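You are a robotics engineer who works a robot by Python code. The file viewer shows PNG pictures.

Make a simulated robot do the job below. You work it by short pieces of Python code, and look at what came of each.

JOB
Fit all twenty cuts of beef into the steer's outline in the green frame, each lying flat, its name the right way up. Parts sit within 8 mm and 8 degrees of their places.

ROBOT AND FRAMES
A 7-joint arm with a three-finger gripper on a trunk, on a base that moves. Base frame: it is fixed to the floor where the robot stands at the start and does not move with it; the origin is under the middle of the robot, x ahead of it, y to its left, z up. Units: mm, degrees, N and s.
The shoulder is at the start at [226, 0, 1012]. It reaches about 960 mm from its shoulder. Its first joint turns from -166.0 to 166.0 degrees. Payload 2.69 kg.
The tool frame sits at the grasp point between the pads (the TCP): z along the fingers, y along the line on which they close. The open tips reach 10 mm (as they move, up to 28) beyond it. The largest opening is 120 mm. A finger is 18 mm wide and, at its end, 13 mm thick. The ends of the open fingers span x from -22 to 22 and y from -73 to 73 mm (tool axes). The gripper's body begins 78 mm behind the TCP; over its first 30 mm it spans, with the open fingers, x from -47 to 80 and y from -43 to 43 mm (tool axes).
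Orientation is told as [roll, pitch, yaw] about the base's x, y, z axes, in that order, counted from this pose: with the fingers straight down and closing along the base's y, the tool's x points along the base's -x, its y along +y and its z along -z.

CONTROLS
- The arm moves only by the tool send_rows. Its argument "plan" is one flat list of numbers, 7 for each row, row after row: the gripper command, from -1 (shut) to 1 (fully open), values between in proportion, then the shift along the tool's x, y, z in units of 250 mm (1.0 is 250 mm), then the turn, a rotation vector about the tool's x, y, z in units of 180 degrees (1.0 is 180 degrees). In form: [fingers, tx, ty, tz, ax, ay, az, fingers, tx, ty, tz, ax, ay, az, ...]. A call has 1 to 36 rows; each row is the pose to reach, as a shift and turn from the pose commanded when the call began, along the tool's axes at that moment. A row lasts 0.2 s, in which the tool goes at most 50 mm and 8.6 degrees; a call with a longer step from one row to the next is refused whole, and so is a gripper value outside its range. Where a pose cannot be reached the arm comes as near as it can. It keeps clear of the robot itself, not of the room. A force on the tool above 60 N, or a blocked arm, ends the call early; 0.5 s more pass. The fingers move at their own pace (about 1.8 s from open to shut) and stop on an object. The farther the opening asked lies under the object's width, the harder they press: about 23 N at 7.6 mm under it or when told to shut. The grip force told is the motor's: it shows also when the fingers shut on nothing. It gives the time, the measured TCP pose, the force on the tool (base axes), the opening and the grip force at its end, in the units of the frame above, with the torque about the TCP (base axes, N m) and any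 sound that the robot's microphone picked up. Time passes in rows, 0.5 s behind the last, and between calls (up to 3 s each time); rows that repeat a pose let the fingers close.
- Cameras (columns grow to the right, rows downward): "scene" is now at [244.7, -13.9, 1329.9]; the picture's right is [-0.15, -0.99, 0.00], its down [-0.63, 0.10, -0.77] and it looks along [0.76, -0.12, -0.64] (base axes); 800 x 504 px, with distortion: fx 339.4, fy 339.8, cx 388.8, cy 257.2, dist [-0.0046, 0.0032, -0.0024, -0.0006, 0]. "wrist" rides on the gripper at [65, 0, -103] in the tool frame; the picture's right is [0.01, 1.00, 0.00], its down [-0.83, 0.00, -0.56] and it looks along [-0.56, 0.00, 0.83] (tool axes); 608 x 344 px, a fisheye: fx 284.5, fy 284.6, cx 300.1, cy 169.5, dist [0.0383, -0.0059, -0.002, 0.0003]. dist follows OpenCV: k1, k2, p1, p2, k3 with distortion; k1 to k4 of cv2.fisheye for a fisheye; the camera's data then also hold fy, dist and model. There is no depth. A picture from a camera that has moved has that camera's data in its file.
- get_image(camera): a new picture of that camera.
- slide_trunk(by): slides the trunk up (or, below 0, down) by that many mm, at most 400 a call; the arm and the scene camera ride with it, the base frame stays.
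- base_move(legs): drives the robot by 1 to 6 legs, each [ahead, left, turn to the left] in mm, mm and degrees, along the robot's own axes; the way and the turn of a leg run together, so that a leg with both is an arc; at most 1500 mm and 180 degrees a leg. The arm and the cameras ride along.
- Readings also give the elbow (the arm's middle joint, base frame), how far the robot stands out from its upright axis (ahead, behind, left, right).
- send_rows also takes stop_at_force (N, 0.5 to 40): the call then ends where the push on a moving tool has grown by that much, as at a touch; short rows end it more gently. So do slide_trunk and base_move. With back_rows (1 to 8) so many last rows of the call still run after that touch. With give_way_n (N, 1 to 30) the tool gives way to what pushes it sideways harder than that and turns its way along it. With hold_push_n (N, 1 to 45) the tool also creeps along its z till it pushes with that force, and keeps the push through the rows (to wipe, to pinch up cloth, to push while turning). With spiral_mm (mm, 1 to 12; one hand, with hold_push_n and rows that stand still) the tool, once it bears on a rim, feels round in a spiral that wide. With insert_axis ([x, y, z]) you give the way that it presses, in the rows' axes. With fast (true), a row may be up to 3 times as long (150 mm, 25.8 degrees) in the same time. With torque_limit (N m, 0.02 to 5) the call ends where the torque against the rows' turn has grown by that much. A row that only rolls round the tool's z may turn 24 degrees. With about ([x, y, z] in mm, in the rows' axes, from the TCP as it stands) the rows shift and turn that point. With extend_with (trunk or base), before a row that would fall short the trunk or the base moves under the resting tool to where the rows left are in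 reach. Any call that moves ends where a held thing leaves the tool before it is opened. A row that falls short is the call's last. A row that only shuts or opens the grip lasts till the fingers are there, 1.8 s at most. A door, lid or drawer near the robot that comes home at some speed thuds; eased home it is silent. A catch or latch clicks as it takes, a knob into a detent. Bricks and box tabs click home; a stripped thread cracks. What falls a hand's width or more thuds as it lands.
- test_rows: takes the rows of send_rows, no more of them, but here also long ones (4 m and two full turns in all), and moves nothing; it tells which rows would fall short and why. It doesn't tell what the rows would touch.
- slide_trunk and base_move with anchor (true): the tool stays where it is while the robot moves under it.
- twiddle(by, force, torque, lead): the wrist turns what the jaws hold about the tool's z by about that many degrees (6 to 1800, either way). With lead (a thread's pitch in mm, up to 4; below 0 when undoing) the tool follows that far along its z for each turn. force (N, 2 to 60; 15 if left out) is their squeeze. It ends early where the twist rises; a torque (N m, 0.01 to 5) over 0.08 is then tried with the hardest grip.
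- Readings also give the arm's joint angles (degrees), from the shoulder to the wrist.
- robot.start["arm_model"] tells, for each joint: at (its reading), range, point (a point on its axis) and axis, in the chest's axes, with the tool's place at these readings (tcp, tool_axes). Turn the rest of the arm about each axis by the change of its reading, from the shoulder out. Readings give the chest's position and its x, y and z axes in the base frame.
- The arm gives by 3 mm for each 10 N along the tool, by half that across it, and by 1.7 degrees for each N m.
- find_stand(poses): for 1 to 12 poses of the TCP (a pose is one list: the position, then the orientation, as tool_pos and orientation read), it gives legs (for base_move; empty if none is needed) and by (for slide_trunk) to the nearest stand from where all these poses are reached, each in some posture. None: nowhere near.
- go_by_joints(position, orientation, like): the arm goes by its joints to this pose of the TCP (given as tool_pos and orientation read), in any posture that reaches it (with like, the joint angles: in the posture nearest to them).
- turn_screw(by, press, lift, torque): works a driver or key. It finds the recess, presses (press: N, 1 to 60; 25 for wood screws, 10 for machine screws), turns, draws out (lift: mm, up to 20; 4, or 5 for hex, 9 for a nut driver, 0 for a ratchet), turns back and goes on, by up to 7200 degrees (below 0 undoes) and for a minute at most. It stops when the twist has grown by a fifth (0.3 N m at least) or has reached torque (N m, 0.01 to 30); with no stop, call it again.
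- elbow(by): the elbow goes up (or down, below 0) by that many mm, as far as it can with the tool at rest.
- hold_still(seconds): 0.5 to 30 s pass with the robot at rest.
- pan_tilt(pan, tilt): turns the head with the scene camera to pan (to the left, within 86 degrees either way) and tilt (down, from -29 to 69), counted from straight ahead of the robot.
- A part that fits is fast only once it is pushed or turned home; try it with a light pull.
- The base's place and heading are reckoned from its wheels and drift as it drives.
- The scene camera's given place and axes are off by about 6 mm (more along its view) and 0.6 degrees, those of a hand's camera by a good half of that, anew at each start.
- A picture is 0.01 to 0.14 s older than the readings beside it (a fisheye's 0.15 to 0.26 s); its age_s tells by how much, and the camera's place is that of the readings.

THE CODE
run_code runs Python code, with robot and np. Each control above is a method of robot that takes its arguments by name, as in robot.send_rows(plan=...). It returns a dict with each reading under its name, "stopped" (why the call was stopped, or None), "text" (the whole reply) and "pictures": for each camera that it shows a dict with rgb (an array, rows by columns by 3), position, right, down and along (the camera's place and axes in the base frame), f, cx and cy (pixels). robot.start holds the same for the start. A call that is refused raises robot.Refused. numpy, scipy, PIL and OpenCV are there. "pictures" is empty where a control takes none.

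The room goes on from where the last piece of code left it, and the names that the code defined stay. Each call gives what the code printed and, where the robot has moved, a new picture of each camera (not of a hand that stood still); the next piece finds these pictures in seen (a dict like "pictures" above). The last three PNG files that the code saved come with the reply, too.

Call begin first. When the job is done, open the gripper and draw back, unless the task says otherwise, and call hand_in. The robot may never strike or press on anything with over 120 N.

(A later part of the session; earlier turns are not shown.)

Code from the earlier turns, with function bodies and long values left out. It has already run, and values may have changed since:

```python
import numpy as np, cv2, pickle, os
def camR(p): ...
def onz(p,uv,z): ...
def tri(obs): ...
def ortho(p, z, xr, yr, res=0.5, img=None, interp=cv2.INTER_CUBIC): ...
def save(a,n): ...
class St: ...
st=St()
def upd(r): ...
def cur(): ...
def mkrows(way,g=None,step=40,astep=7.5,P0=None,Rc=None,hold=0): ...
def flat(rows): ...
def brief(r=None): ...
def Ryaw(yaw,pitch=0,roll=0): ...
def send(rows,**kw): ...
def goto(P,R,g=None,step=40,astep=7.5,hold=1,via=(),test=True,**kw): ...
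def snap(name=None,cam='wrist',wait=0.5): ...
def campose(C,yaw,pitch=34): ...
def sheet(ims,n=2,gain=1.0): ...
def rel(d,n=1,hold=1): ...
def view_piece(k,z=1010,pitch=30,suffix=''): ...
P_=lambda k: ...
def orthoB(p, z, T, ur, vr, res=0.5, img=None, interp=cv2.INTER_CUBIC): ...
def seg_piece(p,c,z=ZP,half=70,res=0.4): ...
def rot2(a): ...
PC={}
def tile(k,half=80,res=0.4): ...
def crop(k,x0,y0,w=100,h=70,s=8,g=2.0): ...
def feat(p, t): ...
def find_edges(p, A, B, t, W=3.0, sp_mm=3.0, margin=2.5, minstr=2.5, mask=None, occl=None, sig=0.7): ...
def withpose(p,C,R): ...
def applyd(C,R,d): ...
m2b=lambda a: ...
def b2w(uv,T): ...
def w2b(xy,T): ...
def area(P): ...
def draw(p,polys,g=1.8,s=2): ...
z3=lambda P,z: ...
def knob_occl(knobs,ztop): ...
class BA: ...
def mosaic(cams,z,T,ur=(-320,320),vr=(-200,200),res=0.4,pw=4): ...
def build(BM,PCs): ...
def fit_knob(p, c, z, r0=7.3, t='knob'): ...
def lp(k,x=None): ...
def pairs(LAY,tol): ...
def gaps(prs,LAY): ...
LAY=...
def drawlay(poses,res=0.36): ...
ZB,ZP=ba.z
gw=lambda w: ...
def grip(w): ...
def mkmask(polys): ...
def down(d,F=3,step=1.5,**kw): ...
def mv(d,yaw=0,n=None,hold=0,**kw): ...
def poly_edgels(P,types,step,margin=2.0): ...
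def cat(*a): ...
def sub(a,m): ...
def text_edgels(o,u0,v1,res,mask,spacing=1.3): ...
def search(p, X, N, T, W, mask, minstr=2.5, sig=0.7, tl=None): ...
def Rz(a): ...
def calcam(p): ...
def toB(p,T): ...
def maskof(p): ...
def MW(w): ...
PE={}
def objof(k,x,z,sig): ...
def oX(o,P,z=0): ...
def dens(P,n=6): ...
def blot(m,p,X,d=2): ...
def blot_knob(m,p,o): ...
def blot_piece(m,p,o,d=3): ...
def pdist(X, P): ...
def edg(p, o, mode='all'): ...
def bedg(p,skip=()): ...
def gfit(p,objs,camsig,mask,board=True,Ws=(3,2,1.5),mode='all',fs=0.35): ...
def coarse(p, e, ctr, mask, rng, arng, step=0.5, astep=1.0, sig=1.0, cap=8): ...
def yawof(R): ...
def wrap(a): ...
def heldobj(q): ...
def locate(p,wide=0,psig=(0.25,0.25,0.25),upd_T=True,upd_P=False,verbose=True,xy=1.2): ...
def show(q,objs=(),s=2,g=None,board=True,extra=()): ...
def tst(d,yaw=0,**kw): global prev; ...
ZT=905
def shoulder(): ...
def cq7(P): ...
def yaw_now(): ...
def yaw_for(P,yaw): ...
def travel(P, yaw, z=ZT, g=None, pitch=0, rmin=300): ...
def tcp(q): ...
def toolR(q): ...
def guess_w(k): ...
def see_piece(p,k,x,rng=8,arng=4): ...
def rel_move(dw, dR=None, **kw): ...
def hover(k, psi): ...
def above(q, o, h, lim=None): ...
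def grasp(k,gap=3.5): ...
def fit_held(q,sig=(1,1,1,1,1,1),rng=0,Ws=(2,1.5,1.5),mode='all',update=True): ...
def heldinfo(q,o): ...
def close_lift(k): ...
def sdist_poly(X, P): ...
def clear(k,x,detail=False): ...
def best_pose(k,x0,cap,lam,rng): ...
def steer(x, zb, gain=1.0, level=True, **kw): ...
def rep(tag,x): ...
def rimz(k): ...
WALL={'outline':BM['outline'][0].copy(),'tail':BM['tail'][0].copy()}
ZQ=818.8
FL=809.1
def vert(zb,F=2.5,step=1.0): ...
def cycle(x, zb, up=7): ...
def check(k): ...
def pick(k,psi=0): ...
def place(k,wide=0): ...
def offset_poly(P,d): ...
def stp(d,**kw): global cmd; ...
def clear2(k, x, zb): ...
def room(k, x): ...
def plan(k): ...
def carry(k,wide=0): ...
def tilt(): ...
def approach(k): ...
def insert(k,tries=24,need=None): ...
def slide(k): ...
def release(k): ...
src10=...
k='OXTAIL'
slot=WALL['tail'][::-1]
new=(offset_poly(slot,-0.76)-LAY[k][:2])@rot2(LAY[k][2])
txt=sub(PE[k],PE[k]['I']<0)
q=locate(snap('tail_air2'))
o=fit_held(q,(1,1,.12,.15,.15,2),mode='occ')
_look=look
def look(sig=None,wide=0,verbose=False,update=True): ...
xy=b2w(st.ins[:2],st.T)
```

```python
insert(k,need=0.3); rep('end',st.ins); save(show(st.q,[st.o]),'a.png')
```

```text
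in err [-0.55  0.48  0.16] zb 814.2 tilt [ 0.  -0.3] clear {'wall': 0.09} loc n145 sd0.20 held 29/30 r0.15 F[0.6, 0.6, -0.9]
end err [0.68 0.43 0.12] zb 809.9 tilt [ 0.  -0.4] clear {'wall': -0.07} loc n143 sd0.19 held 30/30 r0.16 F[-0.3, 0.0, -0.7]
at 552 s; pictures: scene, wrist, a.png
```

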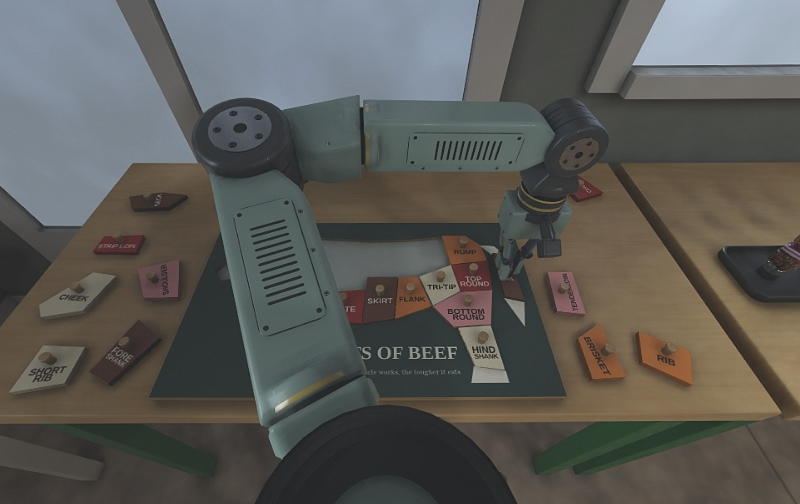

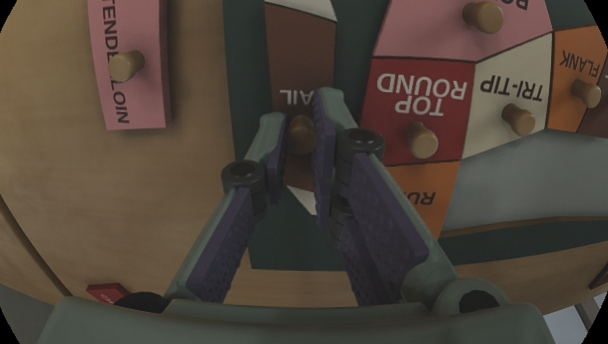

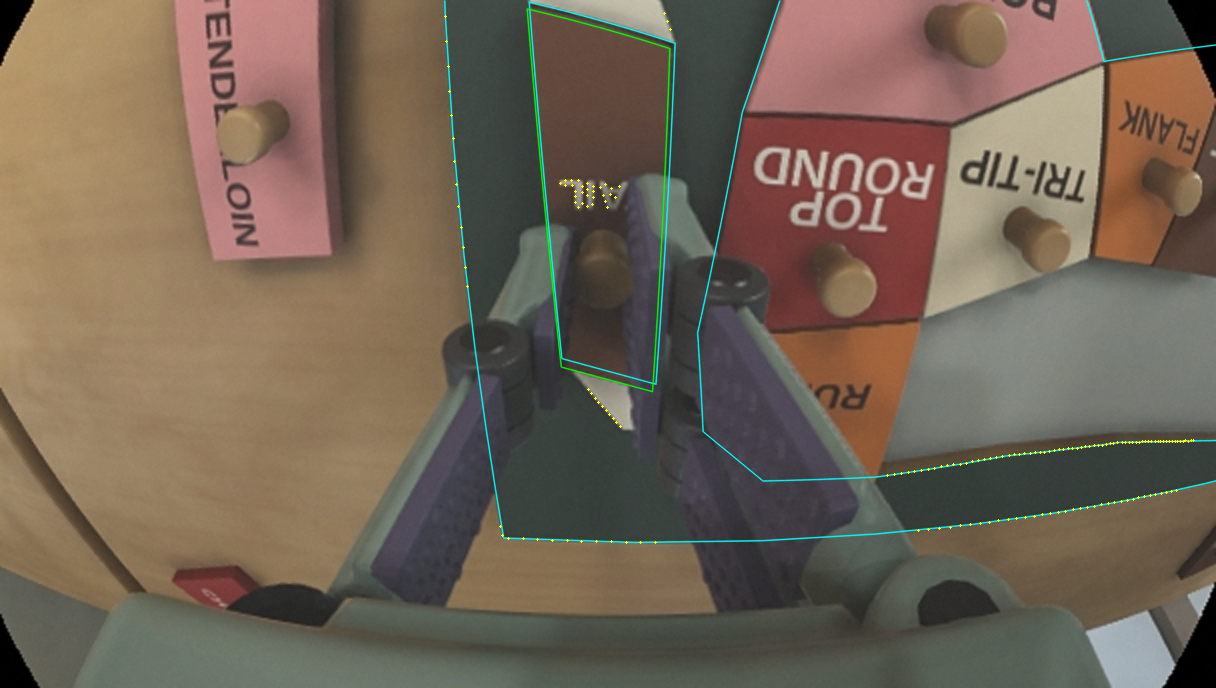

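```python
st.fl=FL; r=vert(FL-0.3,2,0.4); look(); rep('down'+('!' if r['stopped'] else ''),st.goal)
look=_look
q=release(k); save(show(q,q['objs']),'a.png')
travel([*b2w((0,20),st.T),935],st.T[2]+60)
r=upd(robot.base_move(legs=[[0,260,0]])); print(r['stopped'],r['robot x, y, heading'],r['tool_pos'],r['chest position'])
travel([*b2w((-130,10),st.T),935],st.T[2]+40)
print(st.T); q=locate(snap(),wide=14); print(st.T); q=locate(snap(),wide=2); print(st.T); save(show(q,q['objs']),'b.png')
```

```text
down err [0.68 0.48 0.16] zb 808.8 tilt [ 0.1 -0.4] clear {'wall': -0.13} loc n142 sd0.19 held 30/30 r0.15 F[0.3, 0.1, 0.9]
loc n 182 res 0.07 d [-0.13 -0.05  0.65  0.06  0.01  0.05] sd [0.21 0.26 0.2  0.04] pieces [('TOPROU', 220, [-0.3, -0.0, -0.1]), ('TRITIP', 149, [-0.5, 0.0, 0.0]), ('FLANK', 133, [-0.5, 0.0, 0.0])]
OXTAIL placed: off nominal [0.68 0.48 0.16] free fit z 819.19 tilt [-0.1  0.1] sd [1.09 1.45 1.43] n 46/46 {'wall': -0.13}
None [313.1, 68.0, -3.6] [890.8, 76.0, 932.5] [437.9, 61.5, 1002.0]
(np.float64(858.2918231059125), np.float64(-180.99145682880842), np.float64(-3.5281484768781723))
coarse [-2.   -2.    0.25] 0.82
loc n 255 res 0.05 d [-0.66  0.06 -1.    0.03 -0.    0.08] sd [0.24 0.3  0.16 0.03] pieces []
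(np.float64(856.6110670875548), np.float64(-179.43044299327153), np.float64(-3.356946223771345))
coarse [0.   0.   0.15] 0.82
loc n 254 res 0.06 d [-0.03  0.04 -1.01  0.03 -0.02  0.16] sd [0.25 0.3  0.16 0.03] pieces []
(np.float64(856.5609273211295), np.float64(-179.4658036761221), np.float64(-3.3629010666591483))
at 565 s; pictures: scene, wrist, a.png, b.png
```

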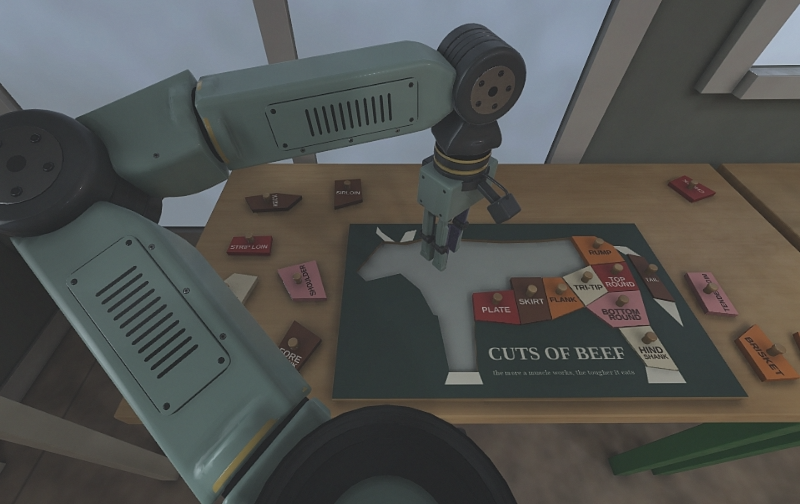

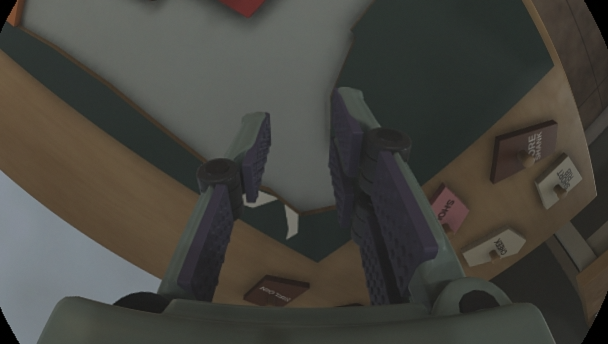

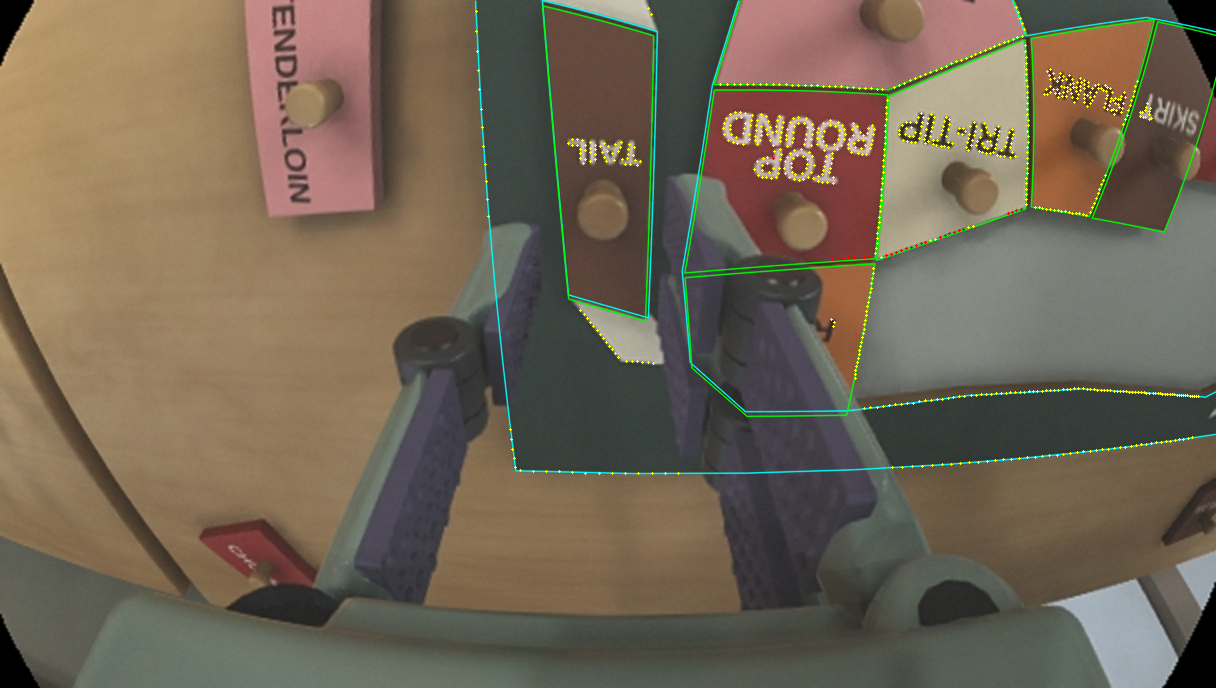

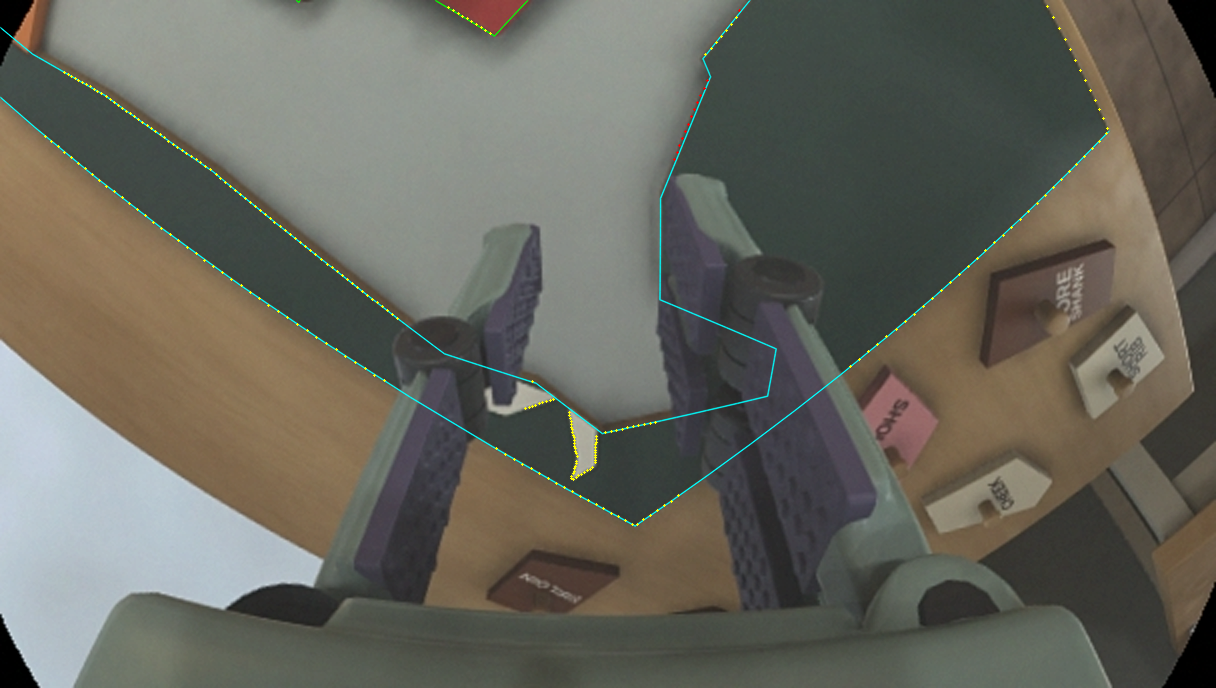

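```python
def autopsi(k):
    x=guess_w(k); tg=b2w(LAY[k][:2],st.T)
    for psi in sorted(range(-60,91,5),key=abs):
        if abs(wrap(cq7(x)-(x[2]+90+psi)))<146 and abs(wrap(cq7(tg)-(st.T[2]+psi)))<146: return psi
def do(k,img='b.png'):
    psi=autopsi(k); print('==',k,'psi',psi); pick(k,psi); save(st.pickimg,img); place(k)
do('FORESHANK'); do('CHEEK','c.png')
```

```text
== FORESHANK psi 25
FORESHANK hover n 178 / 187 res 0.12 score 0.92 moved [ 1.8 -0.1 -0. ] q7 139.6 elb [504.5, 410.3, 1071.8]
pre-close off [-0.2  0.6  0.6] 143
w 13.3 gf 22.7 F [-0.1, -0.3, 1.1]
in hand [-0.27  0.9  31.16] tilt [-0.17  0.11] n 125/142 res 0.20 sd [0.06 0.07 0.15 0.12 0.12 0.15]
in hand [-0.24  0.94 31.07] tilt [-0.22  0.09] n 119/142 res 0.19 sd [0.06 0.07 0.13 0.18 0.19 0.15]
goal [-0.07 -0.18  0.01] room 1.53 ins [ 0.2 18.5 -0.1] {'wall': 2.5, 'PLATE': 2.84}
high err [ 2.13  0.85 -1.28] zb 854.8 tilt [-0.3  0.2] clear {'wall': 0.17, 'PLATE': 0.09} loc n217 sd0.17 held 123/132 r0.16 F[-0.3, -0.3, -0.5]
in err [ 0.19 -0.42  0.06] zb 813.9 tilt [-0.3  0.4] clear {'wall': 2.28, 'PLATE': 2.64} loc n145 sd0.14 held 117/122 r0.15 F[0.0, -0.8, -0.6]
slide err [-0.83  2.34 -0.  ] zb 809.6 tilt [ 0.2 -0.1] clear {'wall': -0.07, 'PLATE': 2.55} loc n225 sd0.11 held 118/122 r0.15 F[0.2, -0.5, -0.2]
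slide err [ 0.21 -0.32 -0.06] zb 809.3 tilt [ 0.2 -0.1] clear {'wall': 0.15, 'PLATE': 1.91} loc n211 sd0.12 held 118/122 r0.15 F[0.1, 0.3, 0.0]
room 1.78
loc n 275 res 0.10 d [1.03 0.1  1.12 0.05 0.01 0.02] sd [0.15 0.15 0.14 0.03] pieces [('FLANK', 114, [0.4, -0.0, -0.0])]
FORESHANK placed: off nominal [ 0.36 -0.63 -0.21] free fit z 818.52 tilt [-0.3 -0. ] sd [0.56 1.   0.94] n 166/166 {'wall': 0.07, 'PLATE': 1.94}
== CHEEK psi 25
CHEEK hover n 168 / 168 res 0.10 score 1.00 moved [ 0.5 -1.1 -0.1] q7 141.9 elb [550.8, 411.9, 1058.5]
pre-close off [0.  0.6 1. ] 152
w 13.1 gf 22.7 F [0.3, -0.3, 0.3]
in hand [-0.19  0.5  31.88] tilt [ 0.16 -0.22] n 120/122 res 0.11 sd [0.05 0.03 0.1  0.1  0.11 0.08]
in hand [-0.17  0.49 31.85] tilt [ 0.06 -0.16] n 119/122 res 0.14 sd [0.05 0.03 0.1  0.15 0.16 0.08]
goal [-0.3   0.07  0.01] room 1.55 ins [ 0.4 -0.1  0.1] {'wall': 0.68}
high err [-1.68  0.38 -0.55] zb 851.1 tilt [ 0.4 -0.1] clear {'wall': -1.24} loc n140 sd0.29 held 110/122 r0.13 F[0.2, 0.6, -0.1]
hover err [ 0.33 -0.05 -0.07] zb 818.4 tilt [ 0.3 -0.1] clear {'wall': 0.53} loc n149 sd0.25 held 118/122 r0.12 F[-0.3, -0.8, -1.1]
in! err [-0.04 -0.52 -0.23] zb 814.4 tilt [ 0.3 -0. ] clear {'wall': 0.12} loc n146 sd0.25 held 97/122 r0.15 F[1.0, 0.4, 0.6]
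in2! err [ 0.43 -0.08 -0.18] zb 812.9 tilt [ 0.4 -0.1] clear {'wall': 0.43} loc n150 sd0.24 held 89/122 r0.21 F[1.9, 1.7, 0.6]
in2! err [ 0.63  0.33 -0.2 ] zb 812.2 tilt [ 0.3 -0.1] clear {'wall': 0.28} loc n150 sd0.24 held 85/122 r0.23 F[2.1, -0.6, 0.5]
in2! err [ 0.38 -0.05 -0.3 ] zb 812.8 tilt [ 0.1 -0.3] clear {'wall': 0.44} loc n148 sd0.24 held 78/122 r0.21 F[0.8, -2.7, -0.4]
Traceback (most recent call last):
  File "code50", line 7, in <module>
    do('FORESHANK'); do('CHEEK','c.png')
                     ~~^^^^^^^^^^^^^^^^^
  File "code50", line 6, in do
    psi=autopsi(k); print('==',k,'psi',psi); pick(k,psi); save(st.pickimg,img); place(k)
                                                                                ~~~~~^^^
RuntimeError: stuck
at 630 s; pictures: scene, wrist, b.png, a.png, c.png
```

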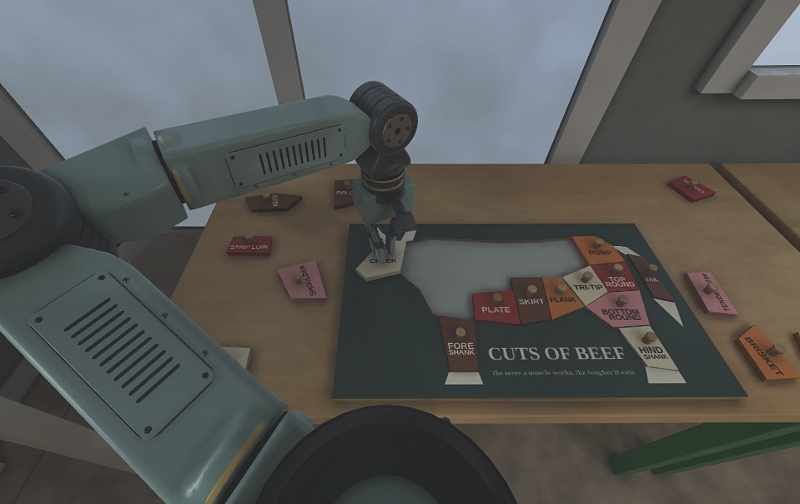

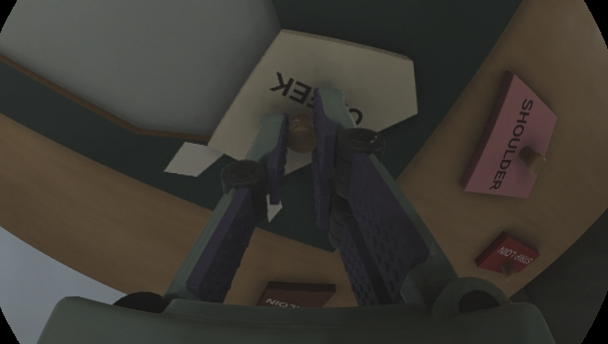

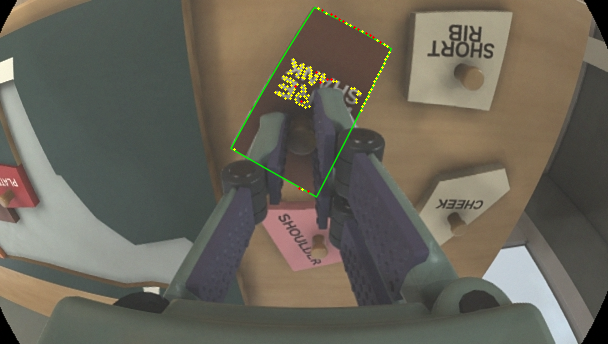

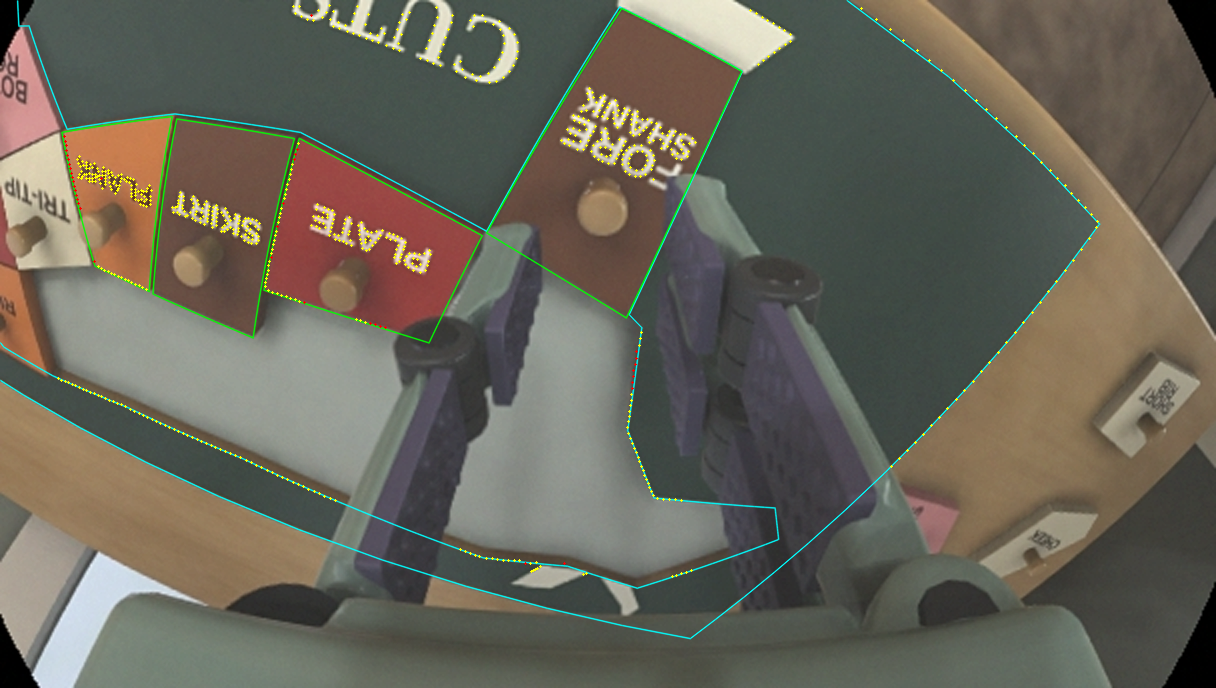

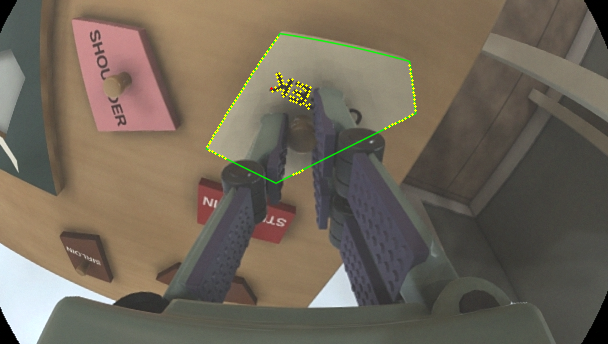

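```python
k='CHEEK'; q=st.q; H0=dict(st.held)
for it in range(2): o=fit_held(q,(1.5,1.5,1,3,3,2),Ws=(3,2,1.5),mode='occ'); print(heldinfo(q,o))
print(o['t'],yawof(o['R']),LAY[k]); print((oX(o,PC[k]['poly'],-10)).round(1)); print(clear(k,np.r_[o['t'][:2],yawof(o['R'])],True))
print(st.last['ft_force'],st.last['wrist_torque'])
save(show(q,[o],s=4)[:900,600:1800],'a.png')
```

```text
in hand [ 0.64  0.83 31.75] tilt [-4.49 -1.13] n 84/87 res 0.08 sd [0.08 0.08 0.22 0.21 0.32 0.16]
in hand [ 0.63  0.84 31.79] tilt [-4.52 -1.16] n 84/86 res 0.07 sd [0.09 0.08 0.24 0.22 0.33 0.17]
[-222.2670417    84.20525073  822.4312956 ] 0.15122823674150107 [-222.14858896   84.43960399   -0.24133887]
[[-225.3  123.8  809.7]
 [-272.7   49.4  813.8]
 [-253.5   28.2  815.6]
 [-192.7   46.   815.5]
 [-180.2  119.8  810.8]]
{'wall': 0.3}
[0.7, -2.0, -1.8] [-0.09, -0.02, 0.02]
at 630 s; pictures: a.png
```

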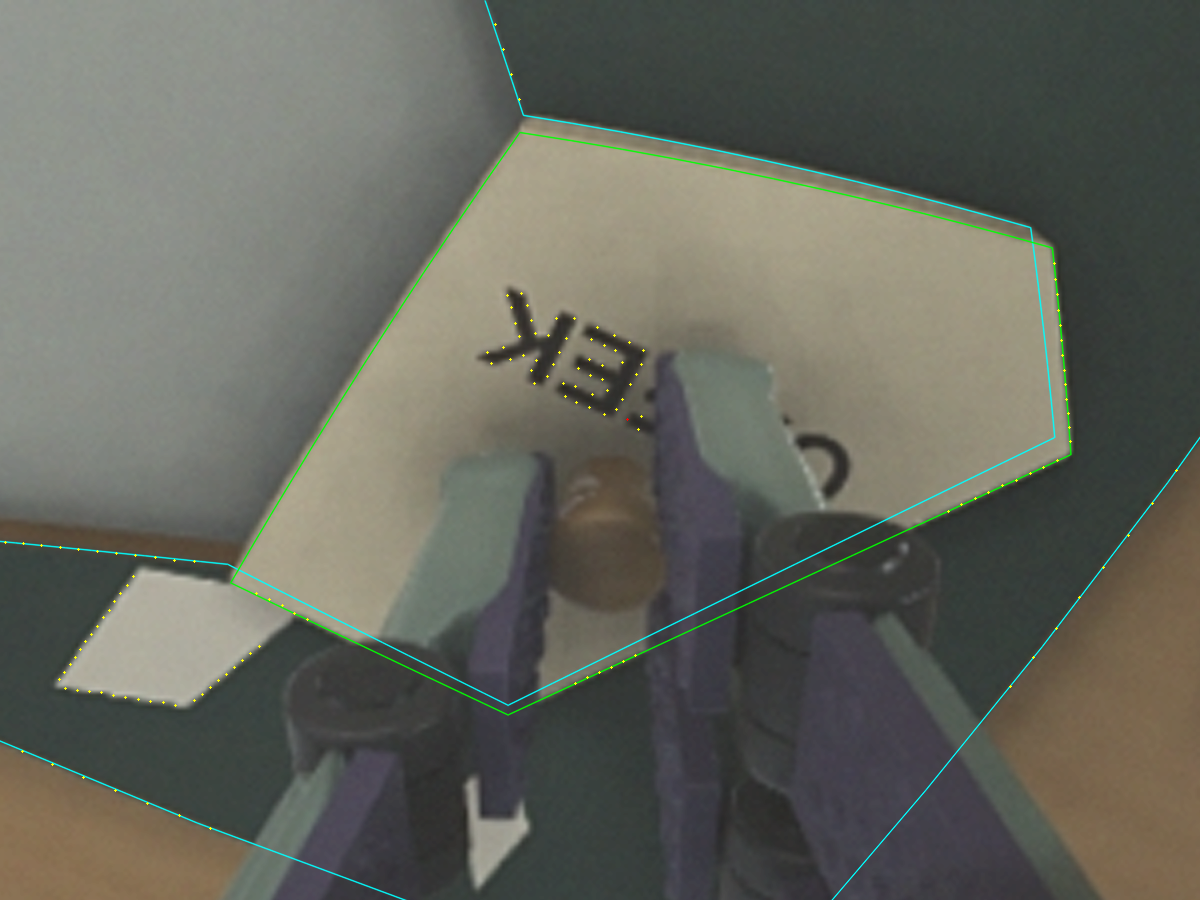

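```python
def look(sig=(.3,.3,.08,.1,.1,.5),wide=0,verbose=False,update=True):
    p=snap(wait=0.5); q=locate(p,wide=wide,verbose=verbose)
    if q['n']<40 or q['sd'][:2].max()>0.45: print('WEAK locate',q['n'],q['sd'].round(2))
    o=fit_held(q,sig,Ws=(1.5,1.5),update=False,mode='occ')
    f=fit_held(q,(1.5,1.5,.3,3,3,2),Ws=(3,2,1.5),update=False,mode='occ'); z=np.abs(f['d'][3:5])
    if (np.any((z>1.0)&(z>3*f['sd'][3:5])) and f['n']>=o['n'] and f['res']<o['res']*0.85) or o['n']<0.6*o['nvis'] or o['res']>0.27:
        o=fit_held(q,(1.5,1.5,.3,3,3,3),rng=2.5,mode='occ'); o=fit_held(q,(1.5,1.5,.3,3,3,3),Ws=(3,2,1.5),mode='occ'); print('refit',heldinfo(q,o))
    else:
        Rc=camR(q); st.held=dict(k=o['k'],R=Rc.T@o['R'],t=Rc.T@(o['t']-q['position']))
    st.q,st.o=q,o; st.x=np.r_[o['t'][:2],yawof(o['R'])]; st.zb=o['t'][2]-10
    return q,o
r=rel_move([0,0,10],step=2,stop_at_force=4); print(r['stopped']); look(); rep('out',st.ins)
o=fit_held(st.q,(1.5,1.5,.3,3,3,2),Ws=(3,2,1.5),mode='occ'); print(heldinfo(st.q,o)); look()
steer(st.ins,ZB+7,step=2,stop_at_force=3); look(); rep('level',st.ins)
save(show(st.q,[st.o],s=4)[:900,600:1800],'a.png')
```

```text
None
out err [-1.2  -1.1   0.45] zb 822.8 tilt [-0.9  3.8] clear {'wall': -1.0} loc n147 sd0.26 held 83/88 r0.12 F[0.3, 0.3, -0.5]
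in hand [ 0.6   0.77 31.76] tilt [-4.24 -0.79] n 83/87 res 0.08 sd [0.07 0.07 0.18 0.21 0.29 0.15]
level err [1.14 0.09 0.38] zb 823.7 tilt [-0.1  0.6] clear {'wall': 0.16} loc n146 sd0.25 held 83/87 r0.07 F[-0.7, -0.1, -0.5]
at 634 s; pictures: scene, wrist, a.png
```

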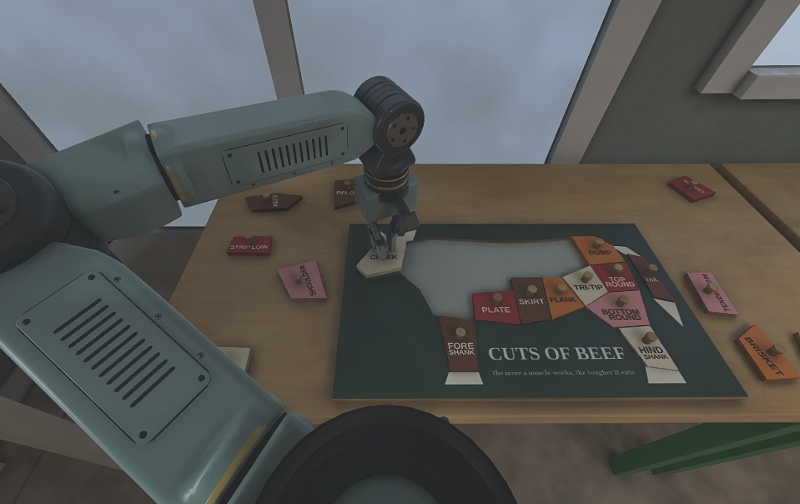

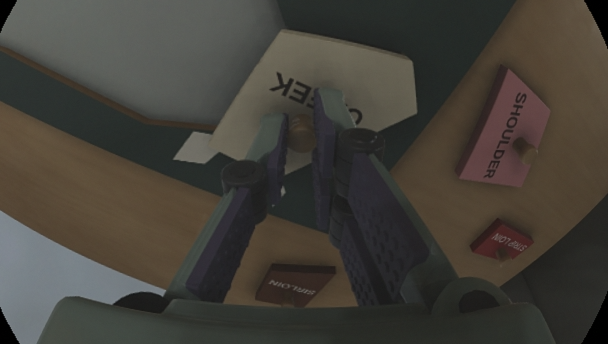

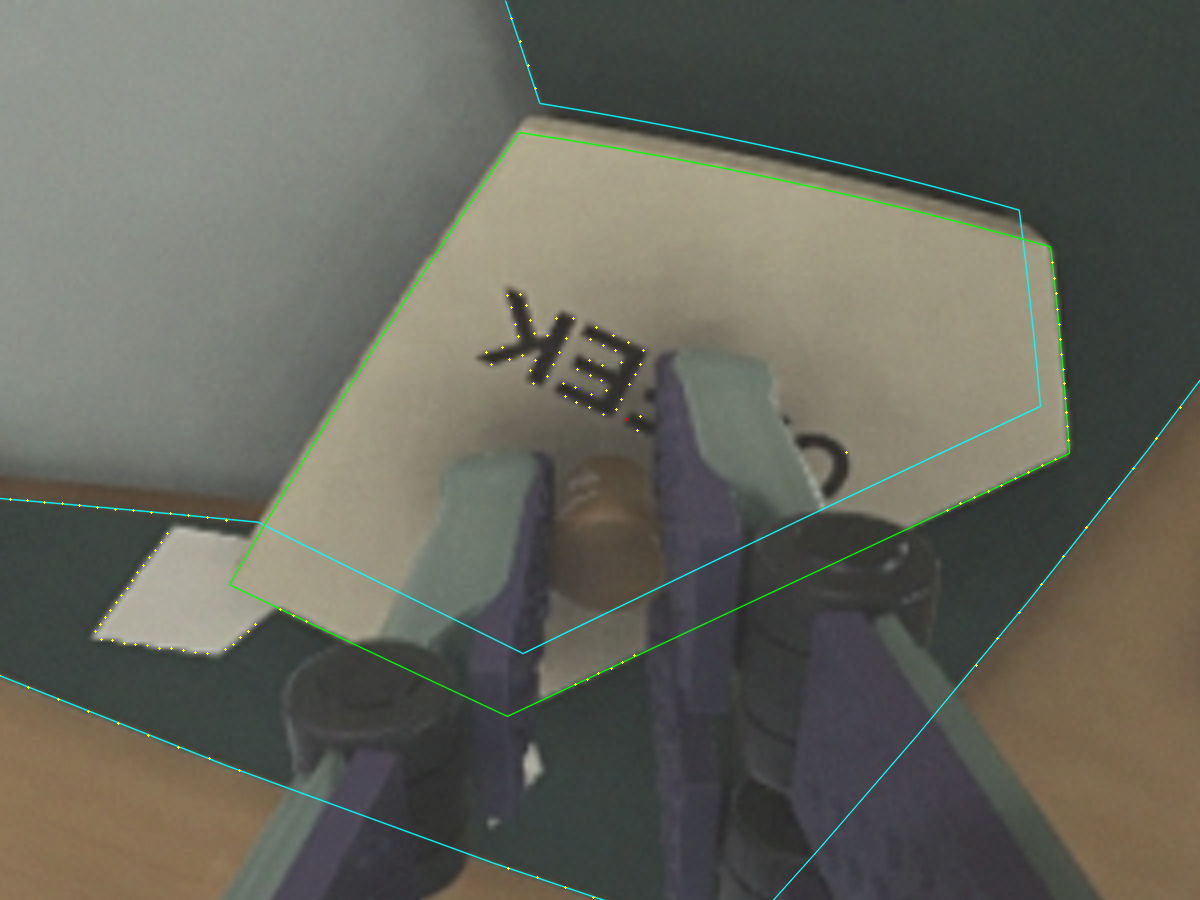

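```python
def zhi(): return oX(st.o,PC[st.o['k']]['poly'],-10)[:,2].max()
def zlo(): return oX(st.o,PC[st.o['k']]['poly'],-10)[:,2].min()
def insert(k,tries=30,need=None):
    x=st.ins; need=need or min(max(0.4,0.5*clear(k,x)),1.2); hits=0; near=rimz(k)==ZQ
    for i in range(tries):
        if zhi()<ZB-1.0: break
        rim=(ZQ if near and zhi()>ZQ-0.7 else ZB)+0.3
        ok=clear2(k,st.x,zhi())>=(need if rim>ZB+1 or not near else min(need,0.6)) and tilt()<0.65
        if ok and st.zb<rim+2.2:
            r=vert(rim-2.4 if clear(k,st.x)<1.3 else ZB-2.4,step=1.2); look(); rep('in'+('!' if r['stopped'] else ''),x)
            if (r['stopped'] or tilt()>1) and zhi()>ZB-1.0:
                hits+=1
                if hits>4: raise RuntimeError('keeps touching')
                rel_move([0,0,max(1.6,rim+1.5-zlo())]); look()
        else:
            r=steer(x,rim+1.3,gain=1,step=1.5,stop_at_force=2.5,level=tilt()>0.4); look()
            if i>2 or r['stopped']: rep('hover'+('!' if r['stopped'] else ''),x)
            if r['stopped']: rel_move([0,0,1.6]); look()
    else: raise RuntimeError('not in')
    for i in range(3):
        r=vert(FL+0.9); look()
        if st.zb<FL+2 and tilt()<1.2: break
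        rep('in2'+('!' if r['stopped'] else ''),x)
        if tilt()>1.2: raise RuntimeError('tilted')
        steer(x,st.zb,level=False,stop_at_force=2.5); look()
    else: raise RuntimeError('stuck')
st.ins=st.ins+[0,0.15,0]
insert(k); rep('end',st.ins); slide(k); q=release(k); save(show(q,q['objs']),'a.png')
```

```text
in err [-0.25 -0.45 -0.09] zb 813.7 tilt [-0.1 -0.1] clear {'wall': 0.29} loc n148 sd0.24 held 84/87 r0.08 F[1.0, -0.5, -1.3]
in2 err [-0.67 -0.11  0.01] zb 811.1 tilt [-0.1 -0. ] clear {'wall': 0.22} loc n148 sd0.23 held 83/87 r0.07 F[2.0, -1.3, 0.7]
end err [ 0.15 -0.02 -0.08] zb 809.7 tilt [-0.1 -0. ] clear {'wall': 0.53} loc n147 sd0.24 held 82/87 r0.08 F[-0.3, -0.5, -0.9]
slide err [ 0.33  0.11 -0.08] zb 809.1 tilt [-0.1 -0. ] clear {'wall': 0.45} loc n145 sd0.24 held 82/87 r0.06 F[0.2, 0.4, -0.5]
room 1.29
loc n 181 res 0.06 d [ 0.13  0.22 -1.02  0.07  0.03  0.03] sd [0.28 0.24 0.16 0.05] pieces []
CHEEK placed: off nominal [ 0.23  0.05 -0.13] free fit z 818.42 tilt [0.1 0.7] sd [0.54 0.45 0.7 ] n 141/144 {'wall': 0.56}
at 646 s; pictures: scene, wrist, a.png
```

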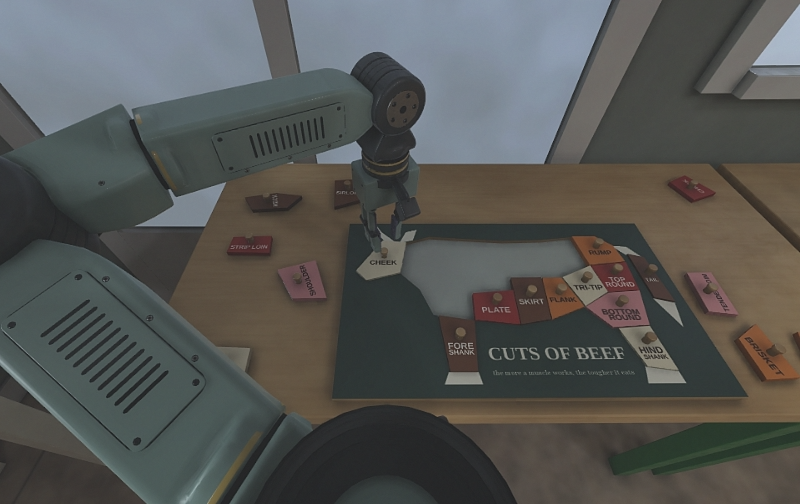

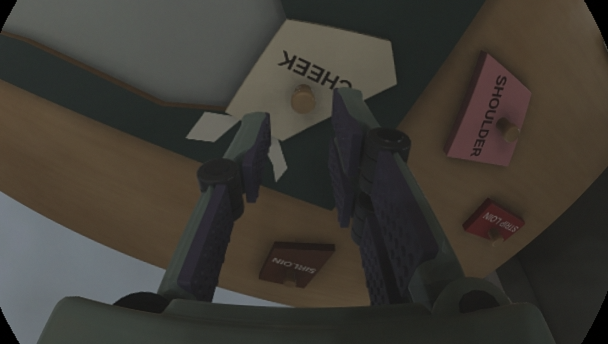

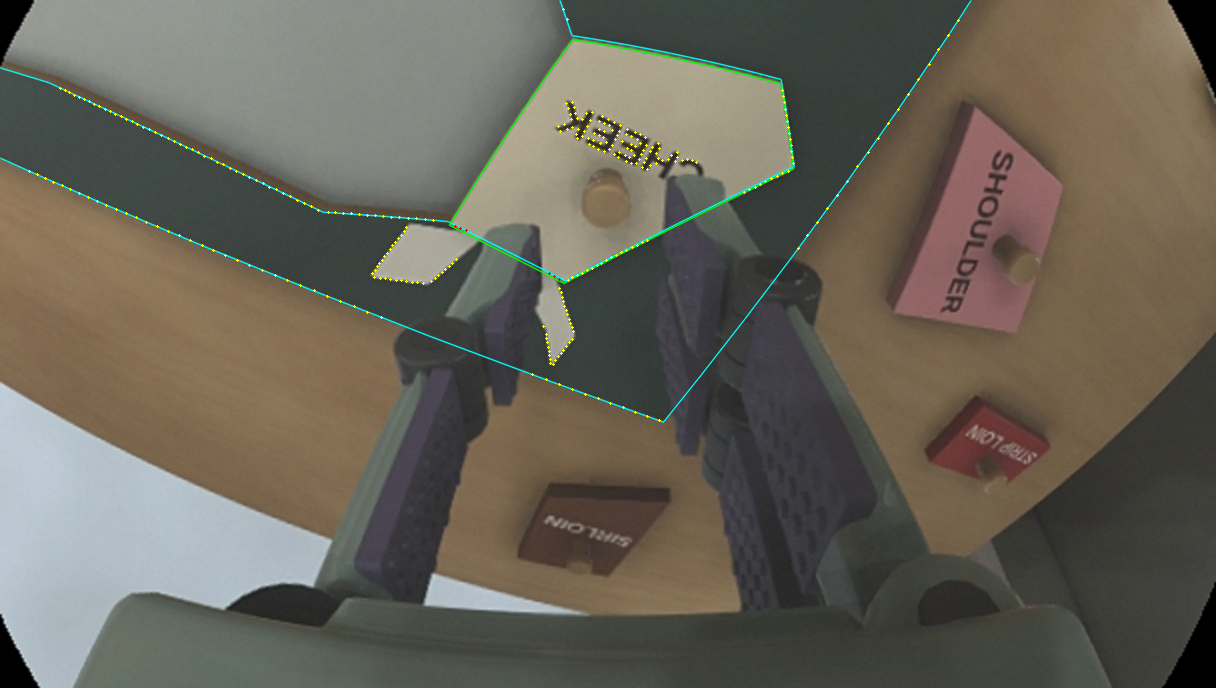

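```python
do('NECK'); do('SIRLOIN','c.png')
```

```text
== NECK psi 0
NECK hover n 153 / 177 res 0.19 score 0.76 moved [-0.7 -1.4  0.1] q7 70.1 elb [772.6, 317.2, 1095.9]
pre-close off [-0.2  0.4 -0. ] 119
w 13.7 gf 23.1 F [0.3, 0.7, 0.7]
in hand [-0.44  0.73 30.75] tilt [-0.14  0.11] n 92/106 res 0.22 sd [0.09 0.08 0.16 0.12 0.12 0.2 ]
in hand [-0.4  0.8 30.7] tilt [-0.19  0.11] n 84/106 res 0.22 sd [0.09 0.07 0.14 0.19 0.2  0.2 ]
goal [-0.47 -0.   -0.03] room 1.64 ins [ 4.2 -1.5 -0.1] {'wall': 2.5, 'CHEEK': 4.87}
high err [-1.67  2.77 -0.82] zb 854.0 tilt [-0.2  0. ] clear {'wall': -0.07, 'CHEEK': 2.12} loc n179 sd0.29 held 101/106 r0.17 F[0.5, 0.2, -0.3]
in err [0.45 0.11 0.25] zb 814.5 tilt [-0.1  0.1] clear {'wall': 2.26, 'CHEEK': 5.36} loc n172 sd0.22 held 94/106 r0.19 F[0.9, 0.5, -1.1]
slide err [1.69 0.14 0.05] zb 809.1 tilt [0.4 0.1] clear {'wall': 0.87, 'CHEEK': 2.23} loc n171 sd0.20 held 96/106 r0.18 F[-0.3, -0.5, 0.3]
slide err [ 0.4  -0.53 -0.23] zb 810.2 tilt [0.3 0.1] clear {'wall': 0.31, 'CHEEK': 0.92} loc n173 sd0.20 held 90/106 r0.22 F[0.2, -0.8, -0.8]
slide err [ 0.38 -0.55 -0.21] zb 810.2 tilt [0.3 0.1] clear {'wall': 0.29, 'CHEEK': 0.92} loc n173 sd0.20 held 85/106 r0.23 F[-0.8, 0.0, -0.2]
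slide err [-0.53 -0.05  0.19] zb 809.2 tilt [0.3 0.2] clear {'wall': 0.06, 'CHEEK': 0.0} loc n173 sd0.20 held 92/106 r0.25 F[-0.2, -0.1, -0.2]
room 2.01
loc n 182 res 0.06 d [ 0.28  0.39  0.61  0.06 -0.01 -0.03] sd [0.25 0.25 0.17 0.04] pieces []
NECK placed: off nominal [-1.   -0.01  0.03] free fit z 818.79 tilt [0.1 0. ] sd [0.63 1.27 1.32] n 96/96 {'wall': 0.06, 'CHEEK': 0.34}
== SIRLOIN psi 15
SIRLOIN hover n 166 / 174 res 0.15 score 0.80 moved [ 0.4 -0.2 -0. ] q7 140.4 elb [836.4, 246.2, 1075.6]
pre-close off [-0.3 -0.1  0.9] 119
w 13.3 gf 23.3 F [0.9, 0.7, 0.2]
in hand [-0.54  0.73 31.62] tilt [ 0.1  -0.02] n 107/121 res 0.16 sd [0.1  0.08 0.17 0.12 0.12 0.21]
in hand [-0.53  0.74 31.59] tilt [ 0.06 -0.01] n 97/121 res 0.17 sd [0.09 0.09 0.14 0.2  0.19 0.25]
goal [0.51 0.1  0.05] room 1.90 ins [-2.5 -0.8 -0. ] {'wall': 1.29, 'RUMP': 4.05, 'TOPROUND': 4.11, 'TRITIP': 1.29, 'FLANK': 1.29}
high err [-3.41  5.9  -1.55] zb 852.3 tilt [-0.2 -0.1] clear {'wall': -5.57} loc n204 sd0.21 held 98/121 r0.12 F[1.1, 0.4, -0.6]
in err [ 0.38  0.94 -0.28] zb 816.6 tilt [ 0.2 -0.1] clear {'wall': 0.26, 'RUMP': 3.5, 'TOPROUND': 4.08, 'TRITIP': 1.9, 'FLANK': 2.35} loc n191 sd0.17 held 107/121 r0.15 F[-0.3, 0.1, -0.3]
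hover err [ 0.39 -0.06  0.2 ] zb 817.4 tilt [ 0.2 -0.1] clear {'wall': 1.29, 'RUMP': 3.53, 'TOPROUND': 3.61, 'TRITIP': 1.14, 'FLANK': 1.14} loc n191 sd0.16 held 114/121 r0.15 F[0.1, 0.4, -0.5]
in err [ 0.07 -0.87  0.15] zb 813.3 tilt [ 0.2 -0.1] clear {'wall': 2.09, 'RUMP': 3.99, 'TOPROUND': 3.93, 'TRITIP': 0.51, 'FLANK': 0.35} loc n190 sd0.16 held 115/121 r0.15 F[0.5, 0.6, 0.0]
slide err [-1.35 -0.09  0.18] zb 809.4 tilt [ 0.2 -0.1] clear {'wall': 0.58, 'RUMP': 2.69, 'TOPROUND': 3.15, 'TRITIP': 1.59, 'FLANK': 1.94} loc n191 sd0.16 held 110/120 r0.17 F[-0.6, 0.0, -0.1]
slide err [-0.34  0.49 -0.16] zb 809.4 tilt [0.2 0. ] clear {'wall': 0.18, 'RUMP': 1.8, 'TOPROUND': 2.68, 'TRITIP': 1.59, 'FLANK': 2.76} loc n191 sd0.16 held 98/120 r0.16 F[-1.2, -0.8, -0.3]
room 1.51
loc n 189 res 0.06 d [-0.09 -0.23 -0.39  0.04 -0.01 -0.03] sd [0.23 0.21 0.15 0.02] pieces [('RUMP', 152, [-0.3, -0.1, -0.0]), ('TRITIP', 44, [-0.1, -0.3, 0.0]), ('PLATE', 45, [-0.3, -0.0, -0.2]), ('SIRLOI', 101, [0.4, -0.2, -0.1])]
SIRLOIN placed: off nominal [ 0.61  0.33 -0.21] free fit z 818.55 tilt [-0.2 -0.4] sd [0.52 1.31 1.19] n 101/101 {'wall': 0.43, 'RUMP': 1.04, 'TOPROUND': 2.19, 'TRITIP': 1.16, 'FLANK': 2.68}
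at 716 s; pictures: scene, wrist, b.png, c.png, a.png
```

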